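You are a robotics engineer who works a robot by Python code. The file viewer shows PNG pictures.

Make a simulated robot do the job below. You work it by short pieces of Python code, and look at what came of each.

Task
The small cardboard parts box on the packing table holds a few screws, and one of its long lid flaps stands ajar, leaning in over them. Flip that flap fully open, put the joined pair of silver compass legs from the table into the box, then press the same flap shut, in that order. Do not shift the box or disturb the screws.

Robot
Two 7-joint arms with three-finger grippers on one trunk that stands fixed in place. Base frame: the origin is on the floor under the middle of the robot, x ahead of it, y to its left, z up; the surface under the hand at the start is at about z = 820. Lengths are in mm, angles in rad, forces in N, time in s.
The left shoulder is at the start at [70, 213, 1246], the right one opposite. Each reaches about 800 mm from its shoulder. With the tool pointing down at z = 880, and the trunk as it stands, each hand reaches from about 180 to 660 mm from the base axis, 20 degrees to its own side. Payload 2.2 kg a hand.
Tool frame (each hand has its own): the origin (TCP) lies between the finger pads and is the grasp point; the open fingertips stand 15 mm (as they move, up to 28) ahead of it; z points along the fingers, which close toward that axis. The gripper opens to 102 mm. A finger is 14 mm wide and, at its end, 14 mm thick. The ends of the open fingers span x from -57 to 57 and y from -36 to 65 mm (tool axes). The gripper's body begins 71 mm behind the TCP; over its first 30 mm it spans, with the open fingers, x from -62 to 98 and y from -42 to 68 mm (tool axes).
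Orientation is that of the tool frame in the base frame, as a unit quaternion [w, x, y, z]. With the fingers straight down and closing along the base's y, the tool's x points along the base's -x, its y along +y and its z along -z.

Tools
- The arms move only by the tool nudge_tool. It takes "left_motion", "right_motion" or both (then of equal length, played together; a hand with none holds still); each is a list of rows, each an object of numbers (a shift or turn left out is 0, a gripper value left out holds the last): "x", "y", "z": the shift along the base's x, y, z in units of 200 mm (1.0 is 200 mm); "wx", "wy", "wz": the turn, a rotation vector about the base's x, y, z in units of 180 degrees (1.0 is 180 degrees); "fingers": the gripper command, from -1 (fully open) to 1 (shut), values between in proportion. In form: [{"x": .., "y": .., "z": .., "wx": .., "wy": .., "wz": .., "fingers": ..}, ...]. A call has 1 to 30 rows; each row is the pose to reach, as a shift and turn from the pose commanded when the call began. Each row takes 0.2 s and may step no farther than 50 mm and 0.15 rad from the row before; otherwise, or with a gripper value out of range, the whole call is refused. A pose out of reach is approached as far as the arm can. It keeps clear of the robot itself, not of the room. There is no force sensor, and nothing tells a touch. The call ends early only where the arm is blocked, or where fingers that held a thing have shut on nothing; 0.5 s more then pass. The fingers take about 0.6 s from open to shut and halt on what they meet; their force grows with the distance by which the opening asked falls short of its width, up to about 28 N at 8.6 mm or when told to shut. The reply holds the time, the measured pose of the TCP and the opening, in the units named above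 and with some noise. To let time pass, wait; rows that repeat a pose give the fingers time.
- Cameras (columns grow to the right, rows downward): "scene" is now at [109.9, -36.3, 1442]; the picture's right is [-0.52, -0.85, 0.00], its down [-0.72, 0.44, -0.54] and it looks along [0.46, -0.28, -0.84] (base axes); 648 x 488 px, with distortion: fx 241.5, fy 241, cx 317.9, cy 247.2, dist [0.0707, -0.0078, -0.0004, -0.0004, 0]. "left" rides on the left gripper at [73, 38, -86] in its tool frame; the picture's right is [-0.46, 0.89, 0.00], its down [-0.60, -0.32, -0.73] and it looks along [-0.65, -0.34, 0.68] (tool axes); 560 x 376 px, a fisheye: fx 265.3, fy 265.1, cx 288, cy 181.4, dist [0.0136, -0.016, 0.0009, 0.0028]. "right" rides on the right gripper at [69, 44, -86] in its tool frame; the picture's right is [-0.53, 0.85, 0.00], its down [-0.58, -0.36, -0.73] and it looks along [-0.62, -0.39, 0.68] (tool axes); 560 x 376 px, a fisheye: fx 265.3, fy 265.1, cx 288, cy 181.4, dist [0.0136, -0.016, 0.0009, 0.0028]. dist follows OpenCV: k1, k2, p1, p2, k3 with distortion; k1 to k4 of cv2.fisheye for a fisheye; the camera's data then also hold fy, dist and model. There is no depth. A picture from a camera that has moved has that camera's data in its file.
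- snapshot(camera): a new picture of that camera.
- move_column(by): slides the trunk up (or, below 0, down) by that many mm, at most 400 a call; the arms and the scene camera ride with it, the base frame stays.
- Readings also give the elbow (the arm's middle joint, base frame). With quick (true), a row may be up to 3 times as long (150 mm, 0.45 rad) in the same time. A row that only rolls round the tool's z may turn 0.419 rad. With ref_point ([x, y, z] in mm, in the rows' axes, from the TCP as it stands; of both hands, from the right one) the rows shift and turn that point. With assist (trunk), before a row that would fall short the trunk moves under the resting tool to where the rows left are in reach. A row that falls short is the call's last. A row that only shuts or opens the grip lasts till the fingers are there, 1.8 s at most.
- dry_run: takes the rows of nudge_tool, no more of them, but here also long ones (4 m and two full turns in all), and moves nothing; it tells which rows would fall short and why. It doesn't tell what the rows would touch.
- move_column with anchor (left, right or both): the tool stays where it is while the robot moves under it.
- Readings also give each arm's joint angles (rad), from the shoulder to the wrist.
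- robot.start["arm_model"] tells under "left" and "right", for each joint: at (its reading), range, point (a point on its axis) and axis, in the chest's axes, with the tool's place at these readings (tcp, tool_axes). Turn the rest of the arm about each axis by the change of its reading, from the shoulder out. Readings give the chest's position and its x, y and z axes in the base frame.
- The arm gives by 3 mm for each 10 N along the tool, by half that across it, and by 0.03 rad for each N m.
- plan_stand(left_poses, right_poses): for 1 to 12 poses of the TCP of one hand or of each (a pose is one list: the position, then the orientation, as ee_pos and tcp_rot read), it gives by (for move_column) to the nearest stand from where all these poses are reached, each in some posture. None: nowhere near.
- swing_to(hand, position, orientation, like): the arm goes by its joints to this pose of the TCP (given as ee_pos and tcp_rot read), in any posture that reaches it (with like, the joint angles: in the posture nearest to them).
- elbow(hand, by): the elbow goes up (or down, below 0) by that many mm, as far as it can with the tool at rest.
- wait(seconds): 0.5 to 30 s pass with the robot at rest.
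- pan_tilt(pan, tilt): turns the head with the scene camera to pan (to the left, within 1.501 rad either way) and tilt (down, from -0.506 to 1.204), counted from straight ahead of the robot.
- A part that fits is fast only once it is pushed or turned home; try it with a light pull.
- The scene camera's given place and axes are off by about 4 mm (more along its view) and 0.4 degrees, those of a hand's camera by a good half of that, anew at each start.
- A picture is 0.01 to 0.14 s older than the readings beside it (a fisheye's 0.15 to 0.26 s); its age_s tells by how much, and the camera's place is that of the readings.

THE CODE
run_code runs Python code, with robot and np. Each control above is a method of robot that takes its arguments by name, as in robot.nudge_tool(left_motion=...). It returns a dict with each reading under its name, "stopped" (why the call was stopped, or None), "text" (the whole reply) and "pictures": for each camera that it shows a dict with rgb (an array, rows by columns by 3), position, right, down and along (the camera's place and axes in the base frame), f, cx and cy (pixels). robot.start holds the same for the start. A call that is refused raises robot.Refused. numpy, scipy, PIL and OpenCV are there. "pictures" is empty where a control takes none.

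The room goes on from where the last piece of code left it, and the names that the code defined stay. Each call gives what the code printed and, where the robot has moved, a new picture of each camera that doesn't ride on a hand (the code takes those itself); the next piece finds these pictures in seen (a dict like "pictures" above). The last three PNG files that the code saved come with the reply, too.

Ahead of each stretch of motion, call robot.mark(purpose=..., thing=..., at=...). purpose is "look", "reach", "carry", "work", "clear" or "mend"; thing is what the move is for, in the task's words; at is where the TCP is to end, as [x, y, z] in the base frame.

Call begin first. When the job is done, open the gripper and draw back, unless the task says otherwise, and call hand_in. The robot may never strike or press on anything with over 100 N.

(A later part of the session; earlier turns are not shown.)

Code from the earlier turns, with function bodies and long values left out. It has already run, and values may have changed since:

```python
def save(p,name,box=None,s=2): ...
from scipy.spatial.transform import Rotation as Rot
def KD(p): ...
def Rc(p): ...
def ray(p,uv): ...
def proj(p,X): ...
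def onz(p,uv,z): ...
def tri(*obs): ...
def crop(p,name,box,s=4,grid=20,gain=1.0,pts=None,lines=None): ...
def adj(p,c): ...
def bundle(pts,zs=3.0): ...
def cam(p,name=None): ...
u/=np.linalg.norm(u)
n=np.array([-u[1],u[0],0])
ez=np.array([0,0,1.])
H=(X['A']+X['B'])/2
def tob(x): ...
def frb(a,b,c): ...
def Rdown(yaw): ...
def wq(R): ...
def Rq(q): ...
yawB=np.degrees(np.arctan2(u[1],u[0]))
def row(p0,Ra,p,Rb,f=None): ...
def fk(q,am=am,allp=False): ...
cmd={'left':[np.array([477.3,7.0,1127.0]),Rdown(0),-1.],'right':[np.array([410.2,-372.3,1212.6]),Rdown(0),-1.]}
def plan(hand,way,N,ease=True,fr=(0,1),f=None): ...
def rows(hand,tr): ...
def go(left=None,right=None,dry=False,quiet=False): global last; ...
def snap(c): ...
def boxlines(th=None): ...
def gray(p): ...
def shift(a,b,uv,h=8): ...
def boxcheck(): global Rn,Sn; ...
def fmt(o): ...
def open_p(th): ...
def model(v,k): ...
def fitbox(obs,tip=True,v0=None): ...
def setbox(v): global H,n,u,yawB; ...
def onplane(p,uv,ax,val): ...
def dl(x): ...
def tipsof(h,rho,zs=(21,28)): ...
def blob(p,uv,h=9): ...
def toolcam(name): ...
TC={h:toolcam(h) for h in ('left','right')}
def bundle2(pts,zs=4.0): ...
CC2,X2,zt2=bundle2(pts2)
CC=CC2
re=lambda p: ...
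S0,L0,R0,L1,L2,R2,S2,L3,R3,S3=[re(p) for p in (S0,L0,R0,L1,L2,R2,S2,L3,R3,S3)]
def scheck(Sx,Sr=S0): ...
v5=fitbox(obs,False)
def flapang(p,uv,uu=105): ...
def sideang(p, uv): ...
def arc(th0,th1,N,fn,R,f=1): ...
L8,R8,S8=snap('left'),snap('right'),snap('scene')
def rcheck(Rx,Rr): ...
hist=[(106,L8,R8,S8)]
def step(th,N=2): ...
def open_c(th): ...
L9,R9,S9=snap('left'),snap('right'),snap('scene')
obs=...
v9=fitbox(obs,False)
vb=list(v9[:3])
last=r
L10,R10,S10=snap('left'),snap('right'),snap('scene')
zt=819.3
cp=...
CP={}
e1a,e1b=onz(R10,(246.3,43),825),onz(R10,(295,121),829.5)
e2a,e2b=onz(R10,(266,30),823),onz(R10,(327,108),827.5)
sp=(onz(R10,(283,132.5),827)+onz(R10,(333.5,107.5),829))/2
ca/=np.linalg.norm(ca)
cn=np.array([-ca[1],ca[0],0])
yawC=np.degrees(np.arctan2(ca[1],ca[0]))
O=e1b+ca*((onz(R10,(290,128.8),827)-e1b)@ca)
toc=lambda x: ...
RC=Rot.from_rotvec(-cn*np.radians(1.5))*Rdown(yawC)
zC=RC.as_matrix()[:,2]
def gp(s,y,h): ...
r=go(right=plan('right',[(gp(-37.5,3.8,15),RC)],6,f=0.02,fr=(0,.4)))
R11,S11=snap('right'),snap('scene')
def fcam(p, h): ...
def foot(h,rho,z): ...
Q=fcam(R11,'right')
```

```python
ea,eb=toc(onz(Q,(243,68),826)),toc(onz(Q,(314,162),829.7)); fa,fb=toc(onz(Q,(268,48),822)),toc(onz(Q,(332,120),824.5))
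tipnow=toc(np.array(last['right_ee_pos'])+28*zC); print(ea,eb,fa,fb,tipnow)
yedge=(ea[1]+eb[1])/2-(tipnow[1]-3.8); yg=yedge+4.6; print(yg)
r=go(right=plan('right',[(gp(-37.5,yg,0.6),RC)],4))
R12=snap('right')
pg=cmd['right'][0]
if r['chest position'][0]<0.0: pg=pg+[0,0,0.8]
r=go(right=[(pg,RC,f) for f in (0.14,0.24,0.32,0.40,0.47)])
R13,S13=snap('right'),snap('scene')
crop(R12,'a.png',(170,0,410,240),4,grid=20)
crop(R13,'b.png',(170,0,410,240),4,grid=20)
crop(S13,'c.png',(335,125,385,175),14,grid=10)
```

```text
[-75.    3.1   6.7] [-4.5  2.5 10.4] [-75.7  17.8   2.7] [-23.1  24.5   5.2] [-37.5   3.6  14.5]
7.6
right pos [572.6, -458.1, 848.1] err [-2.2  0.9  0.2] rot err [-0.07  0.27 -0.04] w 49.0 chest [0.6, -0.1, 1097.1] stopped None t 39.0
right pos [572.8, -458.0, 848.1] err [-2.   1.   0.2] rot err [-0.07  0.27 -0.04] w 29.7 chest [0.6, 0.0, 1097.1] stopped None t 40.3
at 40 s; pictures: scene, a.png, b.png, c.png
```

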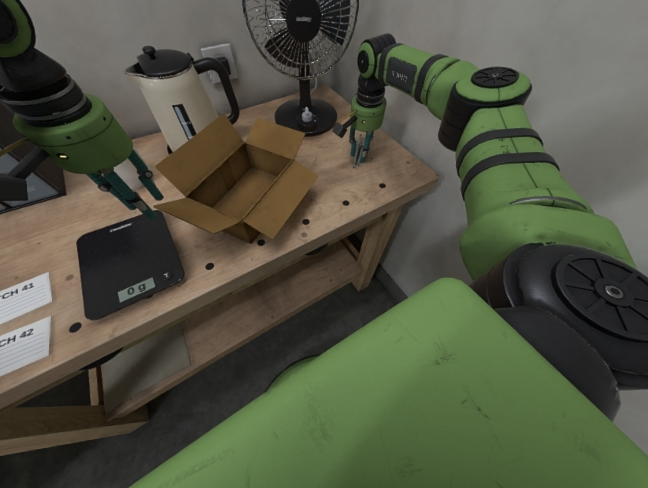

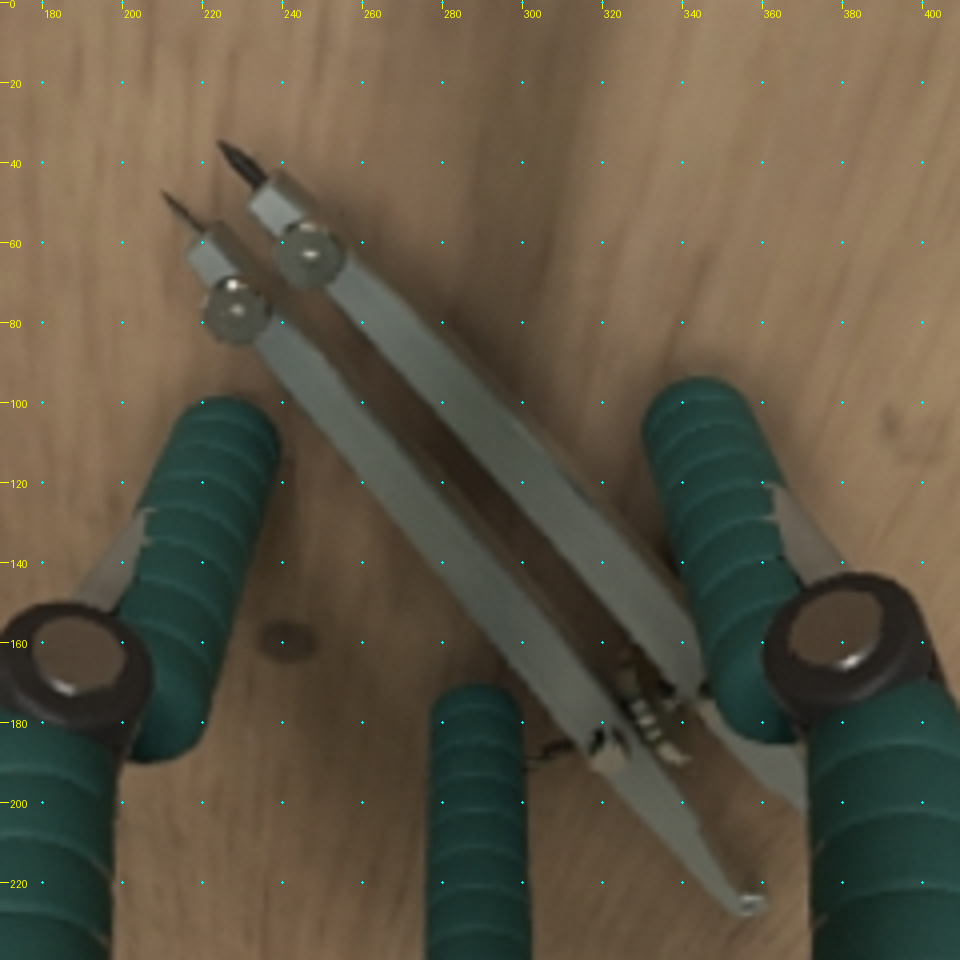

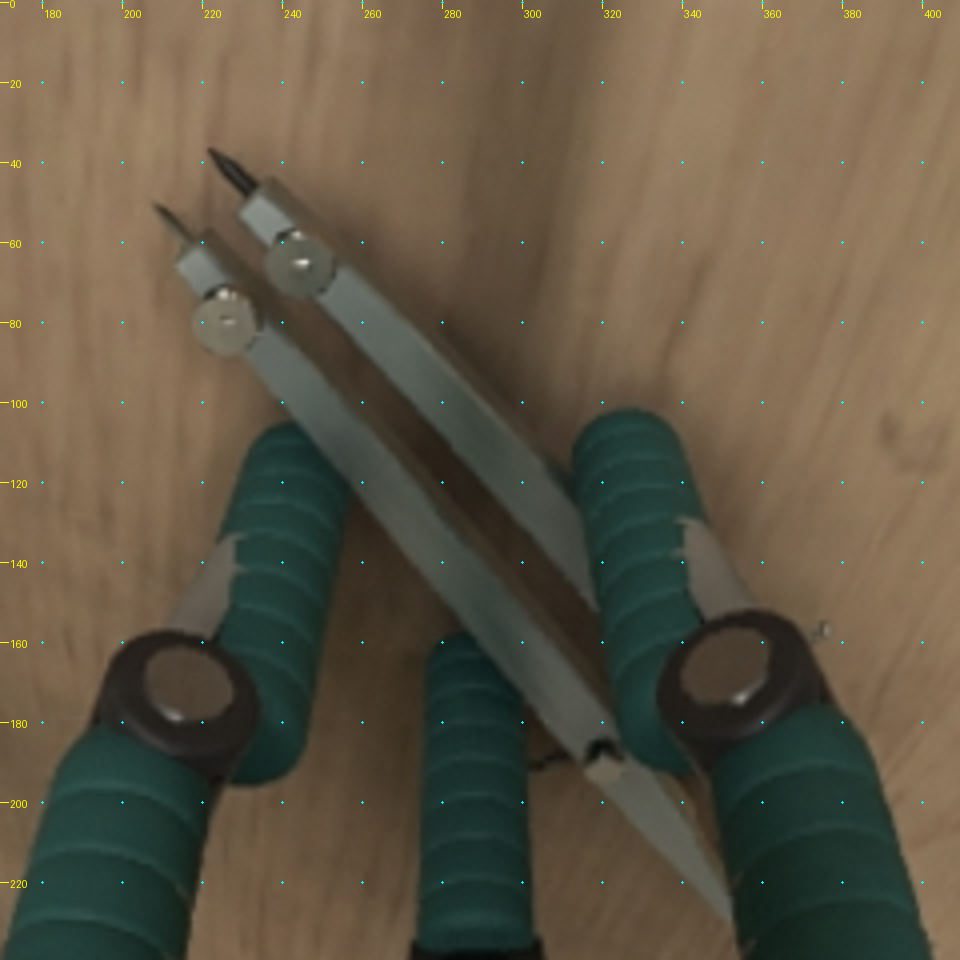

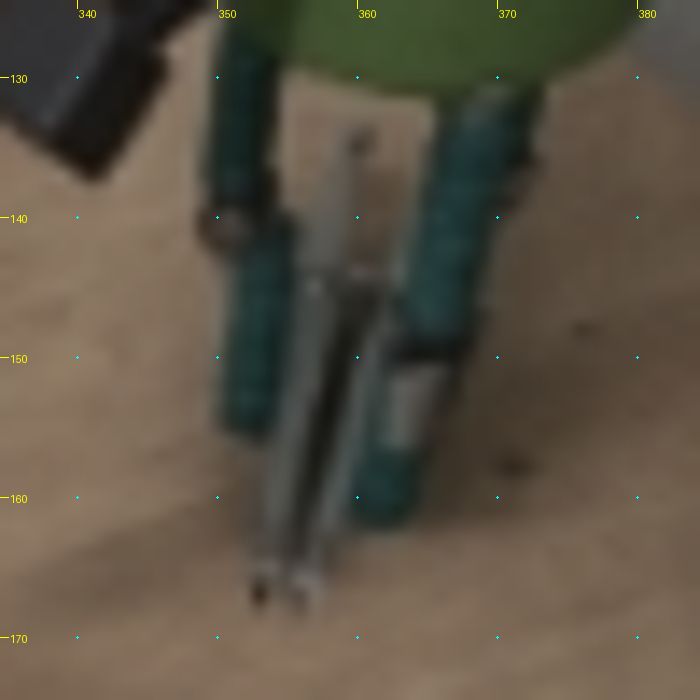

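```python
RP=Rdown(yawB+2); pP=frb(-8,88,-38)
robot.mark(purpose='carry',thing='joined pair of silver compass legs: into the parts box',at=[float(a) for a in pP])
r=go(right=plan('right',[(cmd['right'][0]+[-3,2,35],RC)],5))
R14,S14=snap('right'),snap('scene')
print([shift(R13,R14,uv,6) for uv in [(226,80),(245,65),(320,190)]])
crop(R14,'b.png',(170,0,410,260),4,grid=20)
crop(S14,'c.png',(335,110,385,170),14,grid=10)
# screws and floor in the box frame
setbox(v5[:3])
for a,b,c in [((351.7,29.7),(140,60),(415.3,66.7)),((338.5,48),(160,77.5),(396.7,85.7))]:
    t=tri((L8,a),(R8,b),(hist[-4][1],c)); print('screw',tob(t[0]).round(1),t)
setbox(vb)
crop(S14,'a.png',(140,100,330,255),6,grid=10,gain=1.3,lines=boxlines(200))
```

```text
right pos [572.0, -457.0, 882.8] err [ 0.2 -0.  -0.1] rot err [-0.07  0.27 -0.04] w 29.7 chest [0.7, 0.0, 1097.1] stopped None t 41.8
[array([-0.38,  0.21]), array([-0.26, -0.02]), array([-0.08, -0.14])]
screw [-19.7  52.6 -69.1] (array([ 543.9, -105.1,  833.2]), [0.4, 0.2, 0.2])
screw [  0.3  43.1 -69.4] (array([ 545.9, -127.2,  832.9]), [0.6, 0.1, 0.6])
at 42 s; pictures: scene, b.png, c.png, a.png
```

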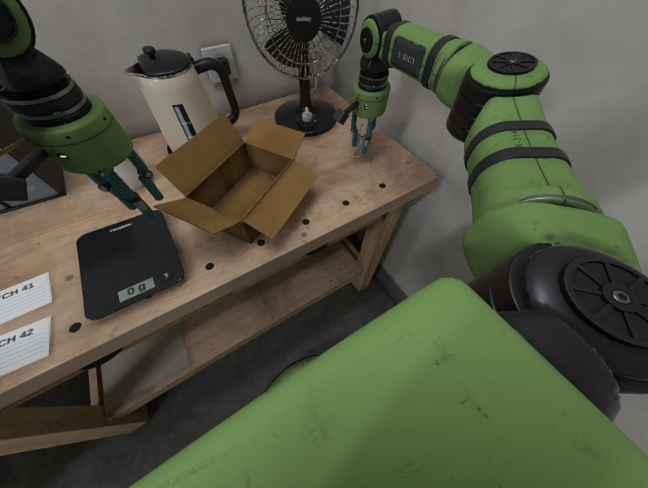

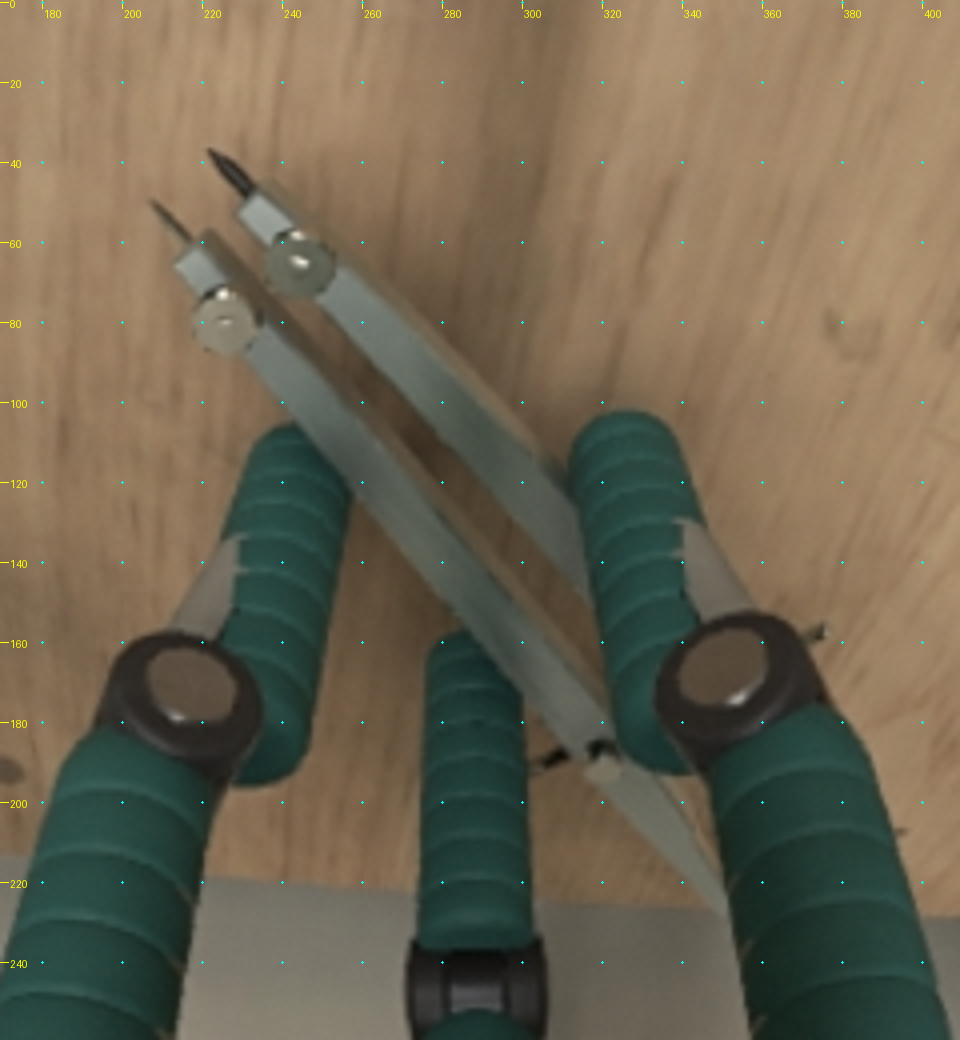

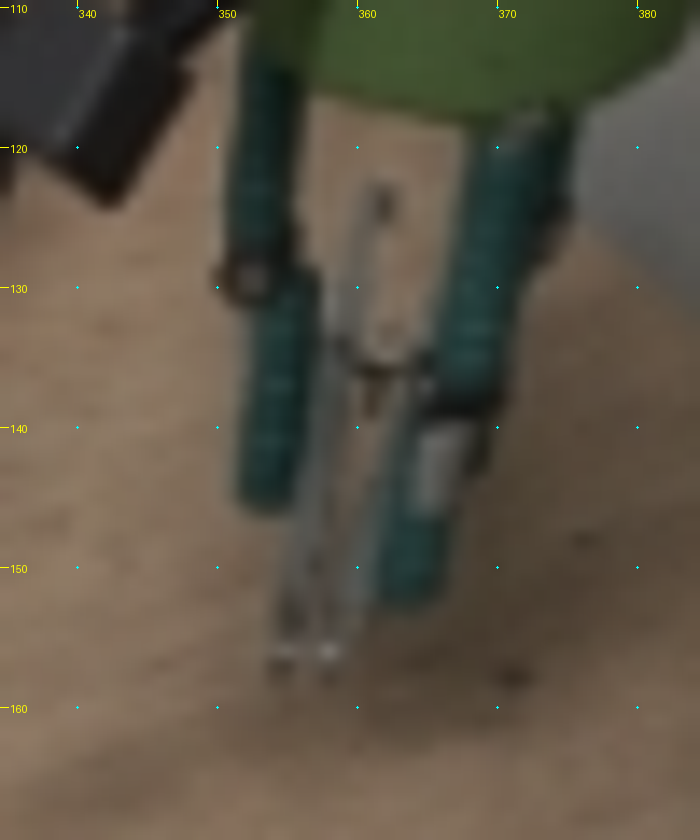

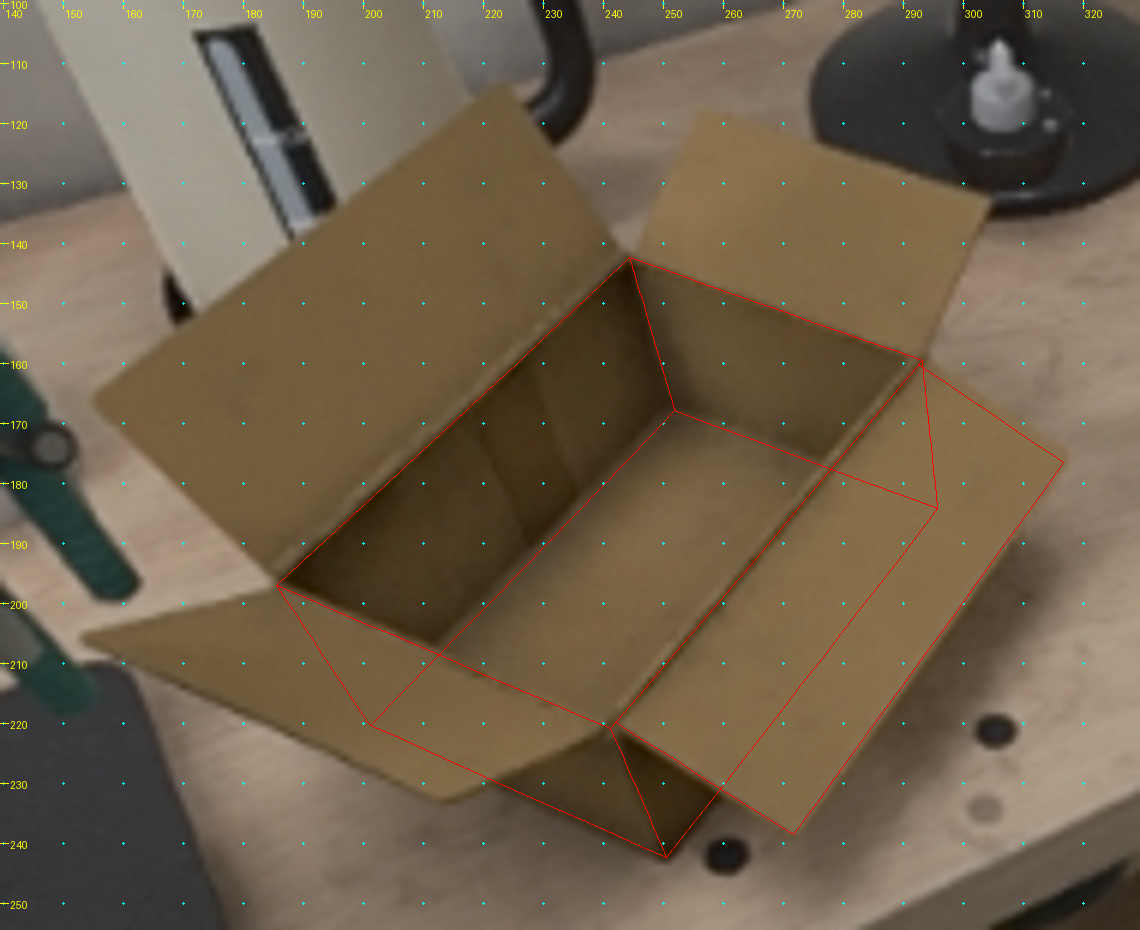

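```python
print(tob(cmd['right'][0]))
hov=frb(-12,88,14)-28*zC
r=go(right=plan('right',[(frb(262,-85,55),RC),(frb(170,-15,92),RC),(frb(20,78,82),RC),(hov,RC)],17))
R15,S15,L15=snap('right'),snap('scene'),snap('left')
Q=fcam(R15,'right')
Tp=np.array(last['right_ee_pos'])
outl=[Tp*[1,1,0]+[0,0,832]+s*ca+y*cn for s,y in [(-59,-3),(39,-5),(39,-21),(39,-5),(94,-4),(94,24),(37,22),(36,29),(37,22),(-59,8),(-59,-3)]]
crop(Q,'right.png',(0,0,560,376),2,gain=1.3,lines=boxlines(200)+list(zip(outl[:-1],outl[1:]))+foot('right',28,832))
save(L15,'left.png')
```

```text
[ 291.15938388 -110.77044849  -19.36381459]
right pos [576.2, -93.0, 943.6] err [-2.   1.  -0.6] rot err [0.2  0.02 0.07] w 29.7 chest [0.7, 0.0, 1096.9] stopped None t 45.6
at 46 s; pictures: scene, right.png, left.png
```

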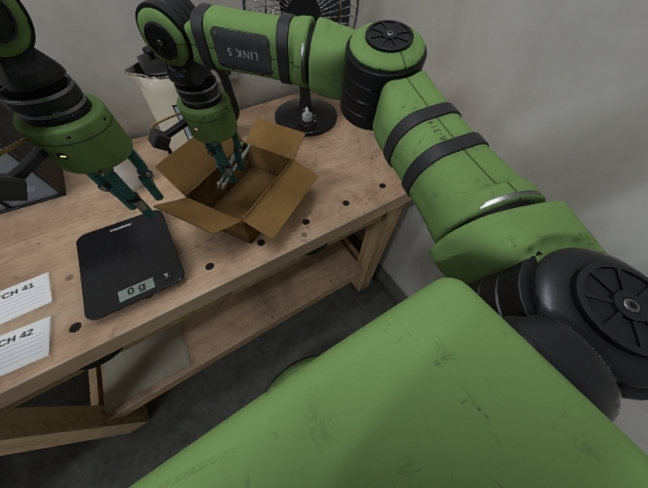

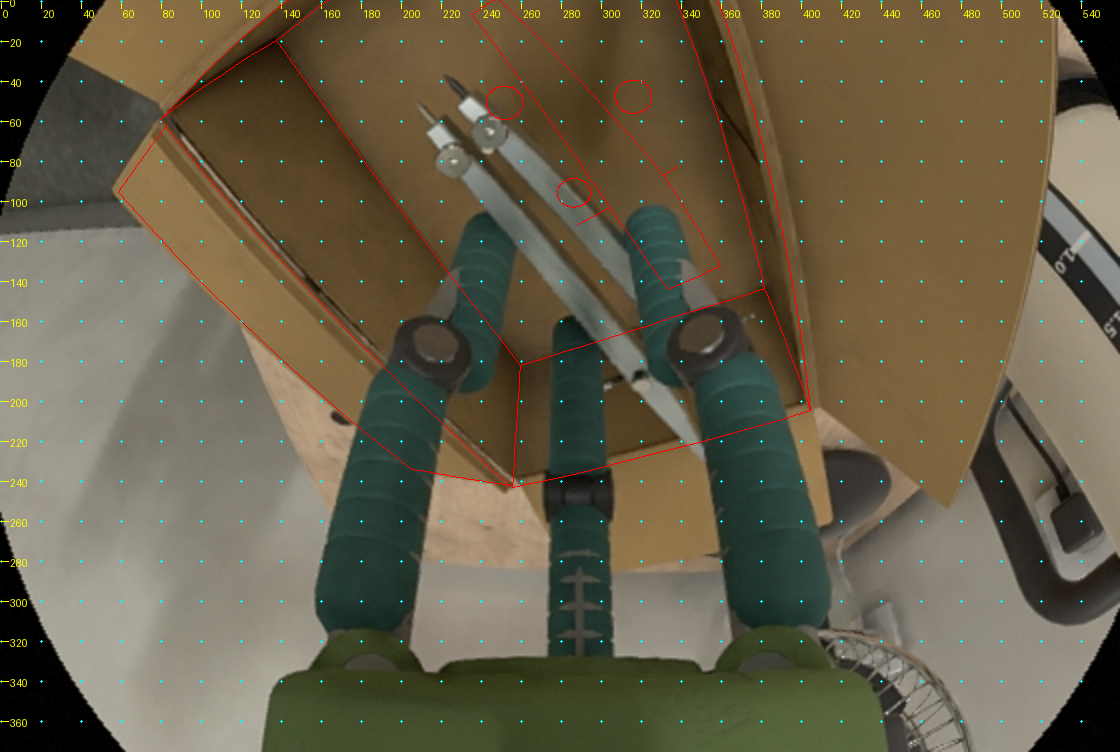

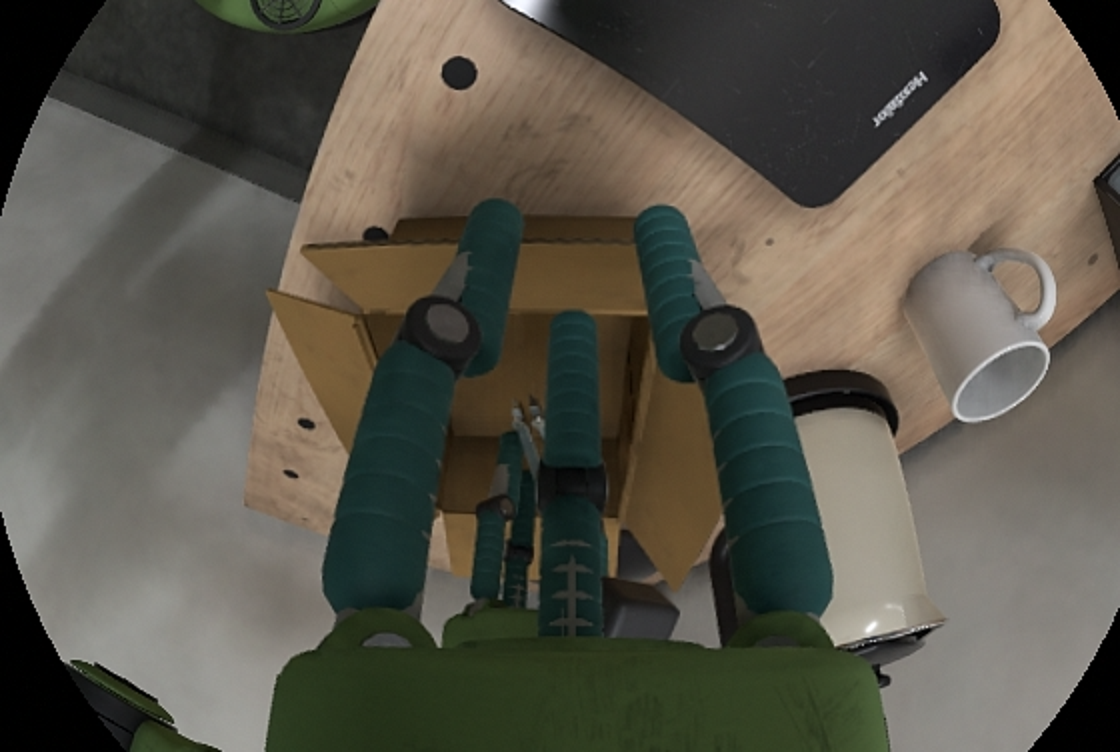

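```python
pP=frb(-12,88,833-H[2])-28*zC
r=go(right=plan('right',[(pP,RC)],8))
R16,S16,L16=snap('right'),snap('scene'),snap('left')
print([shift(R15,R16,uv,6) for uv in [(226,80),(245,65),(320,190)]],r['chest axes'])
Q=fcam(R16,'right'); screws=[np.array([543.9,-105.1,833.2]),np.array([545.9,-127.2,832.9])]
crop(Q,'right.png',(0,0,560,376),2,gain=1.3,lines=boxlines(200),pts=screws)
crop(S16,'a.png',(140,100,330,255),6,grid=10,gain=1.3)
save(L16,'left.png')
```

```text
right pos [576.1, -92.8, 860.9] err [-2.1  1.2 -0.1] rot err [0.2  0.02 0.07] w 29.7 chest [0.7, 0.0, 1096.9] stopped None t 47.6
[array([-0.04,  0.46]), array([-0.1 ,  0.09]), array([-0.12,  0.17])] [[1.0, 0.0, -0.0001], [0.0, 1.0, 0.0], [0.0001, 0.0, 1.0]]
at 48 s; pictures: scene, right.png, a.png, left.png
```

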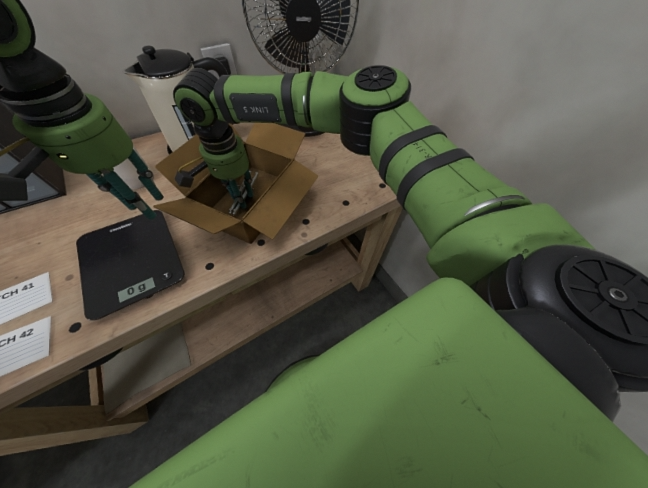

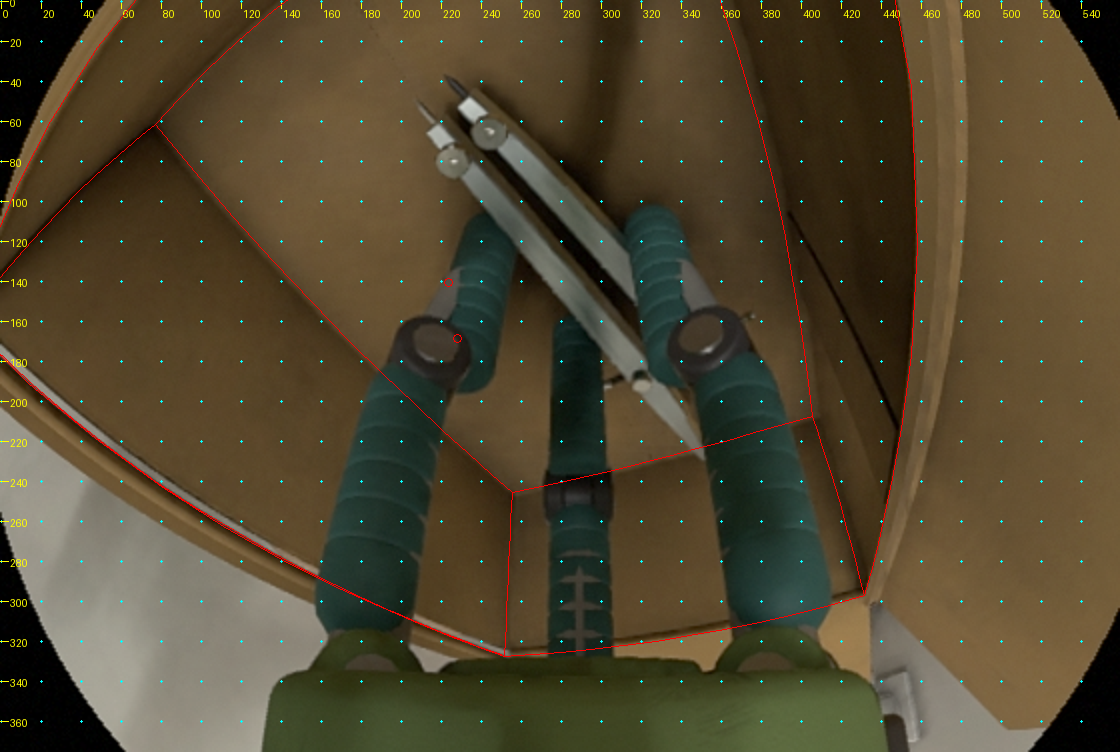

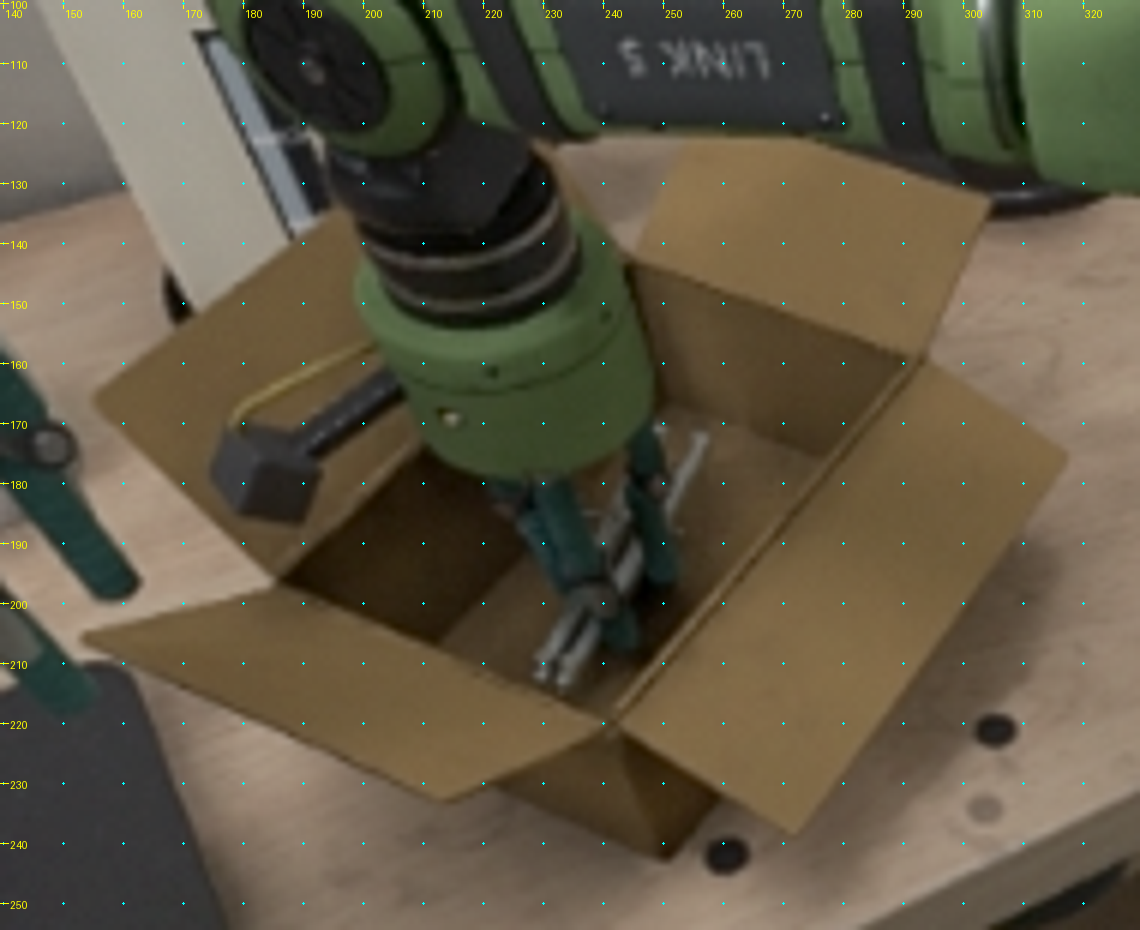

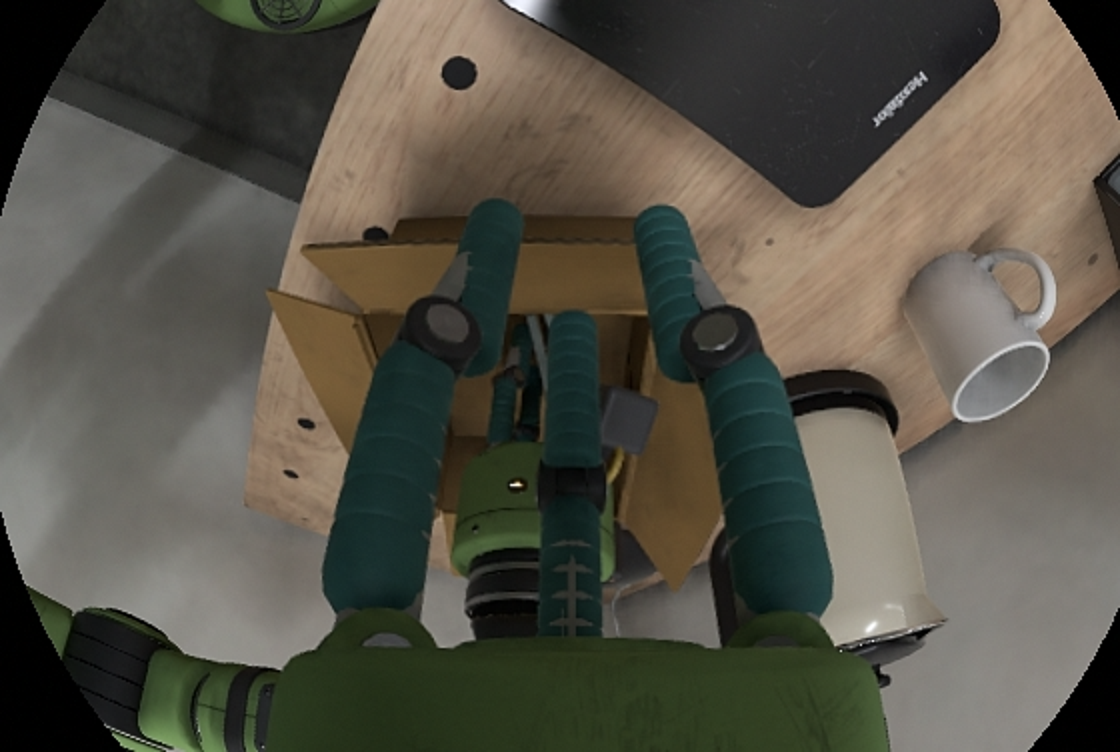

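```python
for z in (830.7,828.7):
    pP=frb(-12,88,z-H[2])-28*zC
    r=go(right=plan('right',[(pP,RC)],2))
    R17=snap('right'); sh=[shift(R16,R17,uv,6) for uv in [(226,80),(245,65),(320,190)]]; print(z,sh)
    if r['chest position'][0]<0.55 or max(np.linalg.norm(s) for s in sh)>0.8: break
S17=snap('scene')
print([shift(S14,S17,uv,6) for uv in [(157,166),(250,241),(213,231),(303,134),(316,176)]])
crop(R17,'right.png',(150,0,430,280),4,gain=1.4)
```

```text
right pos [578.6, -94.1, 858.5] err [ 0.4 -0.1 -0.2] rot err [0.2  0.02 0.07] w 29.7 chest [0.6, 0.0, 1096.9] stopped None t 48.3
830.7 [array([-0.01, -0.01]), array([ 0.03, -0.02]), array([ 0.13, -0.02])]
right pos [577.6, -92.4, 857.1] err [-0.6  1.6  0.4] rot err [0.2  0.02 0.07] w 29.7 chest [0.7, 0.0, 1096.9] stopped None t 49.0
828.7 [array([-0.03, -0.03]), array([0.03, 0.  ]), array([ 0.05, -0.  ])]
[array([-0.1 , -0.06]), array([-0.06, -0.05]), array([ 0.23, -0.14]), array([0.02, 0.12]), array([-0.16,  0.15])]
at 49 s; pictures: scene, right.png
```

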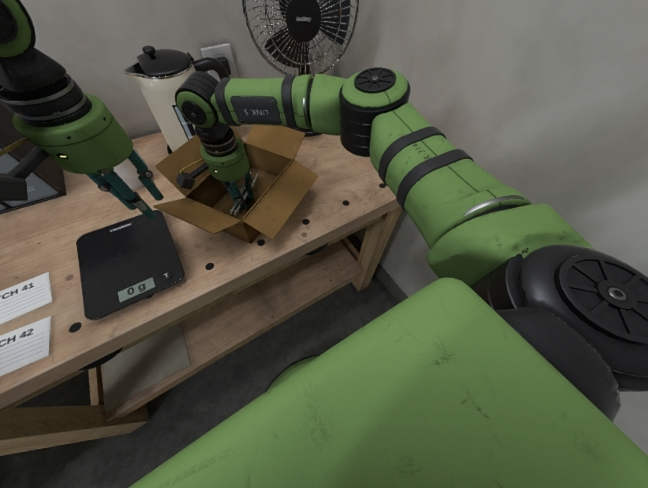

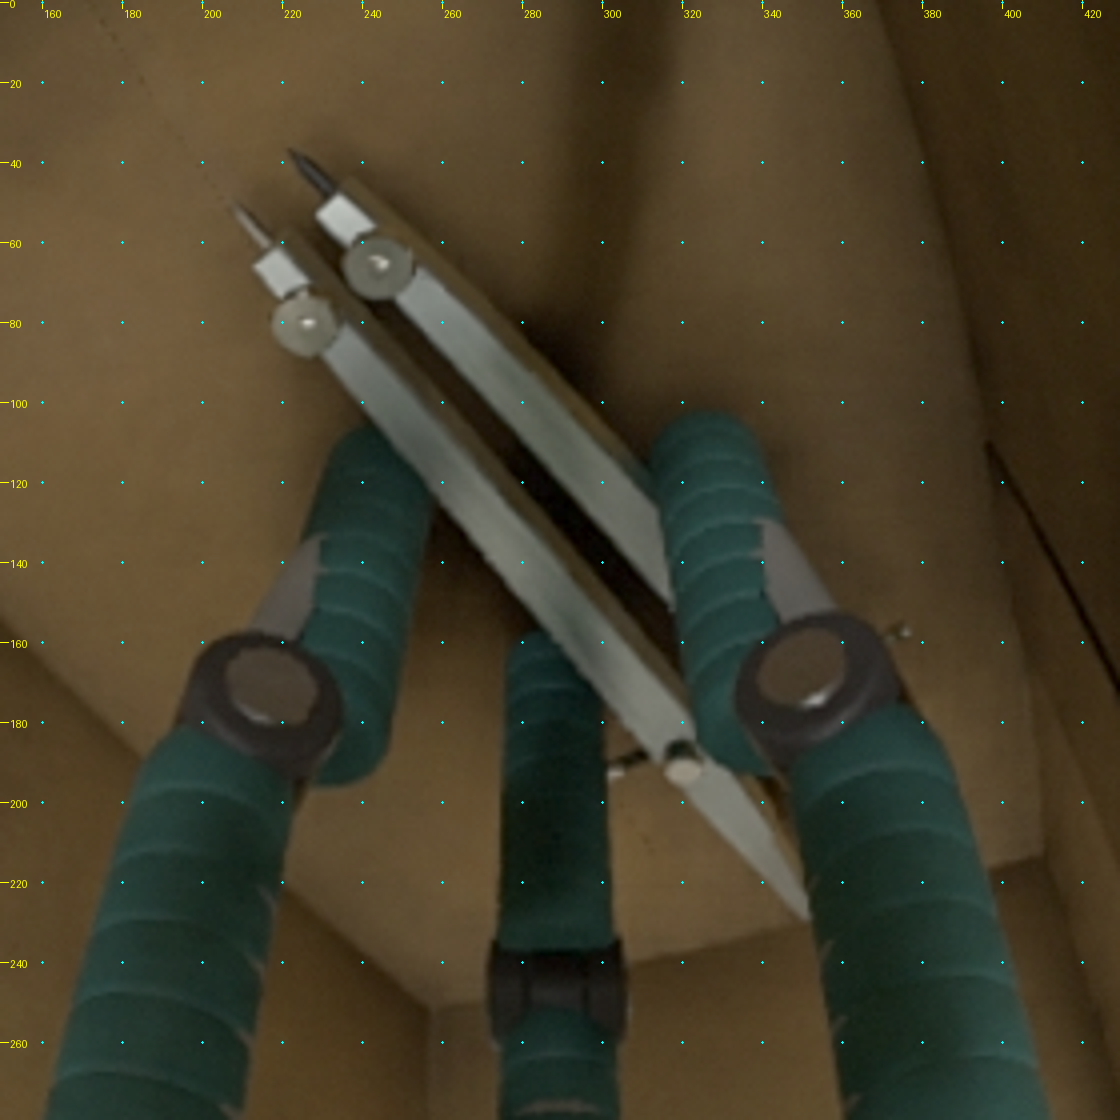

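```python
pP=frb(-12,88,827.2-H[2])-28*zC
r=go(right=plan('right',[(pP,RC)],2))
up=0.8 if r['chest position'][0]<0.4 else 0
robot.mark(purpose='clear',thing='joined pair of silver compass legs',at=[float(a) for a in pP+[0,0,110]])
r=go(right=[(pP+[0,0,up],RC,0.36),(pP+[0,0,2*up],RC,0.25),(pP+[0,0,2*up],RC,0.14)])
R18=snap('right')
crop(R18,'right.png',(150,0,430,280),4,gain=1.4,pts=screws)
```

```text
right pos [577.3, -94.0, 855.9] err [-0.9 -0.   0.7] rot err [0.2  0.02 0.07] w 29.7 chest [0.7, 0.0, 1096.9] stopped None t 49.6
right pos [577.4, -94.0, 855.7] err [-0.8 -0.   0.5] rot err [0.2  0.02 0.07] w 42.1 chest [0.6, 0.0, 1096.9] stopped None t 50.7
at 51 s; pictures: scene, right.png
```

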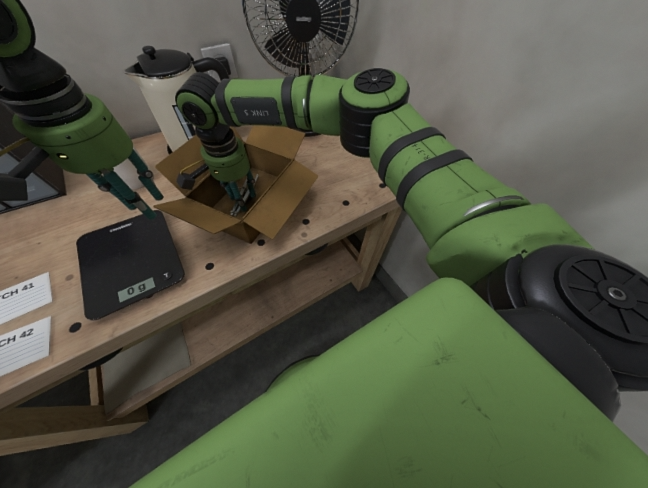

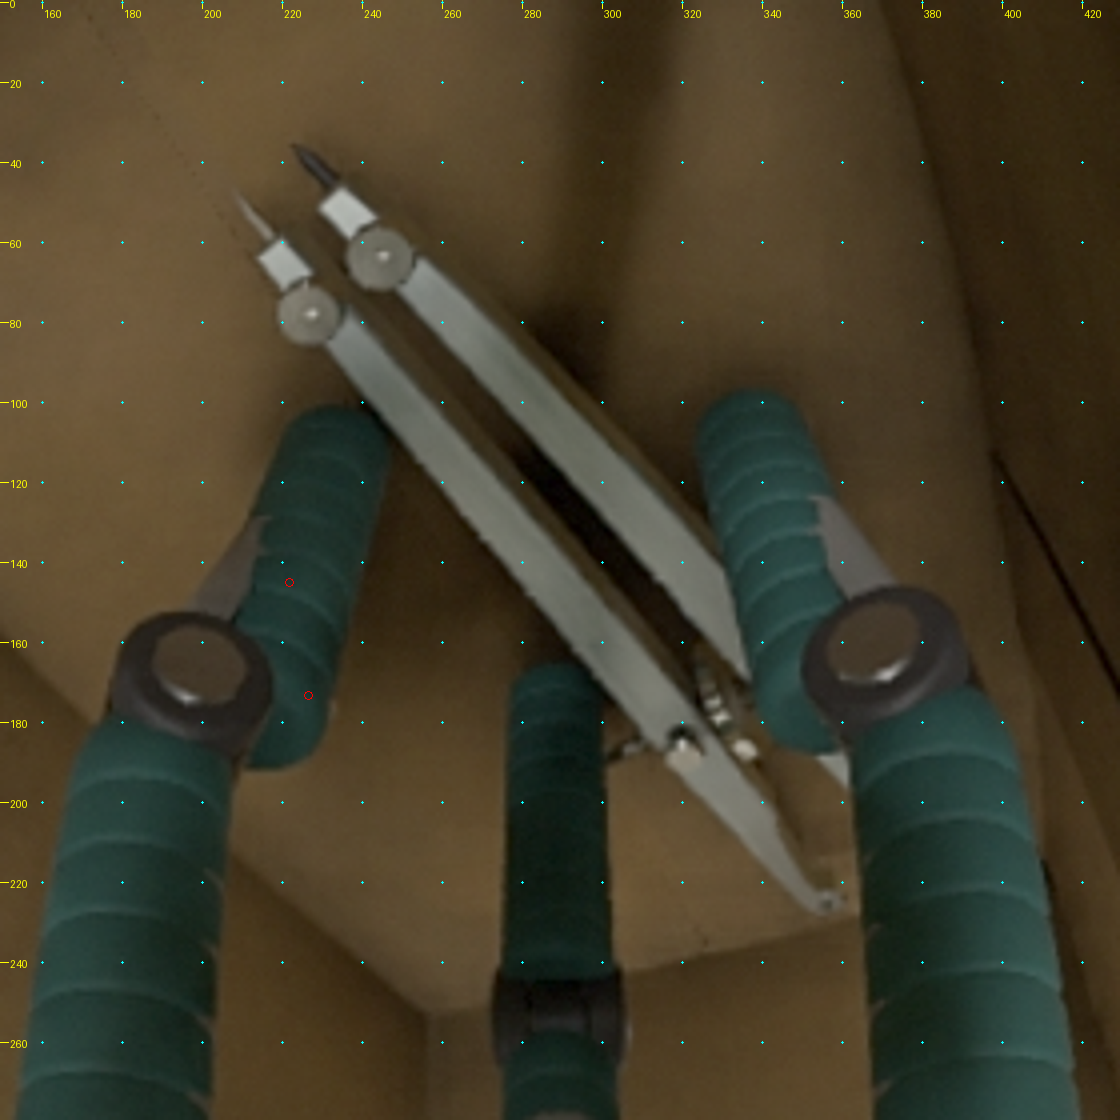

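```python
robot.mark(purpose='clear',thing='joined pair of silver compass legs',at=[float(a) for a in pP+[0,0,130]])
r=robot.move_column(by=130); last=r; print(r['text'])
for h in cmd: cmd[h][0]=cmd[h][0]+[0,0,130]; print(h,np.array(r[h+'_ee_pos'])-cmd[h][0])
L19,R19,S19=snap('left'),snap('right'),snap('scene')
crop(R19,'right.png',(0,0,560,376),2,gain=1.3,lines=boxlines(200),pts=screws)
crop(S19,'a.png',(170,145,330,280),7,grid=10,gain=1.3,lines=boxlines(200),pts=screws)
hz=-2.0
def RB(b): return Rot.from_rotvec(u*np.radians(b))*Rdown(yawB-60)
print(RB(58).as_matrix()[:,2],n,(RB(58).apply([71,41,0])).round(1))
uR=8
def close_pose(th,gap=0):
    t=np.radians(th); e=np.array([np.cos(t),np.sin(t)]); tt=np.array([-np.sin(t),np.cos(t)])
    b=56 if th>=146 else 56*max(th,0)/146; br=np.radians(b); zz=np.array([np.sin(br),-np.cos(br)]); m=np.array([np.cos(br),np.sin(br)])
    if th>=146: c=73*e+(11+6*(th-146)/54)*zz-(7+gap)*m
    else: c=(54+8*max(th,0)/146)*e+(7+gap)*tt
    p=c-4*m-19.5*zz
    return frb(uR,p[0],p[1]+hz),RB(b)
for th in (200,170,146,120,90,45,0): print(th,tob(close_pose(th)[0]).round(1))
pre=close_pose(200,8)
trr=plan('right',[(frb(uR,-75,62),Rot.from_rotvec(u*np.radians(38))*Rdown(yawB-45)),(pre[0]-32*RB(56).as_matrix()[:,2],pre[1]),pre],22,f=1,fr=(0.1,.5))
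RW=Rdown(yawB+30); pH=frb(-93.7,110,40)
trl=[tuple(cmd['left'])]*6+plan('left',[(frb(-100,110,85),RW),(pH,RW)],16)
print([tob(p+R.apply([0,0,27]))[1:].round().tolist() for p,R,f in trr])
go(left=trl,right=trr,dry=True)
go(right=trr+[close_pose(th)+(1,) for th in (170,146,120,90,60,30,0)],left=trl+[trl[-1]]*7,dry=True)
```

```text
clock: 53.0
left_ee_pos: [499.3, 65.2, 1129.6]
left_tcp_rot: [0.001, 0.252, 0.968, -0.002]
left_width: 30.9
left_joint angles: [1.789, 0.384, -1.492, 1.475, -1.381, 1.744, -2.534]
left_elbow: [354.3, 300.4, 1288.2]
right_ee_pos: [578.0, -93.9, 985.2]
right_tcp_rot: [0.01, 0.418, 0.908, -0.005]
right_width: 42.1
right_joint angles: [1.606, 0.298, -1.73, 1.138, -1.501, 1.452, -1.443]
right_elbow: [367.4, -276.9, 1229.0]
trunk travel left (down, up): [-763.0, 177.0]
chest position: [-0.7, 0.4, 1223.2]
chest axes: [[1.0, 0.0, -0.0004], [0.0, 1.0, 0.0], [0.0004, 0.0, 1.0]]
head pan, tilt: [-0.546, 1.004]
left [ 1.57457419 -0.33190306 -0.65421969]
right [-0.24940437  0.05801789  0.0095949 ]
[ 0.7179127   0.45142765 -0.52991926] [0.84654716 0.53231373 0.        ] [36.8 23.1 69.5]
200 [  8.  -76.8 -34.7]
170 [  8.  -82.9   4.8]
146 [  8.  -73.7  34.5]
120 [  8.  -53.2  57.6]
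90 [  8.  -21.3  70.7]
45 [ 8.  25.4 60.3]
0 [ 8.  50.  24.5]
[[83.0, 56.0], [75.0, 56.0], [66.0, 56.0], [56.0, 56.0], [44.0, 55.0], [32.0, 55.0], [19.0, 54.0], [7.0, 53.0], [-6.0, 52.0], [-18.0, 50.0], [-29.0, 48.0], [-40.0, 46.0], [-50.0, 43.0], [-59.0, 41.0], [-67.0, 30.0], [-75.0, 12.0], [-81.0, -9.0], [-85.0, -27.0], [-85.0, -39.0], [-79.0, -47.0], [-67.0, -53.0], [-59.0, -56.0]]
DRY: every row is in reach
DRY: every row is in reach
at 53 s; pictures: scene, right.png, a.png
```

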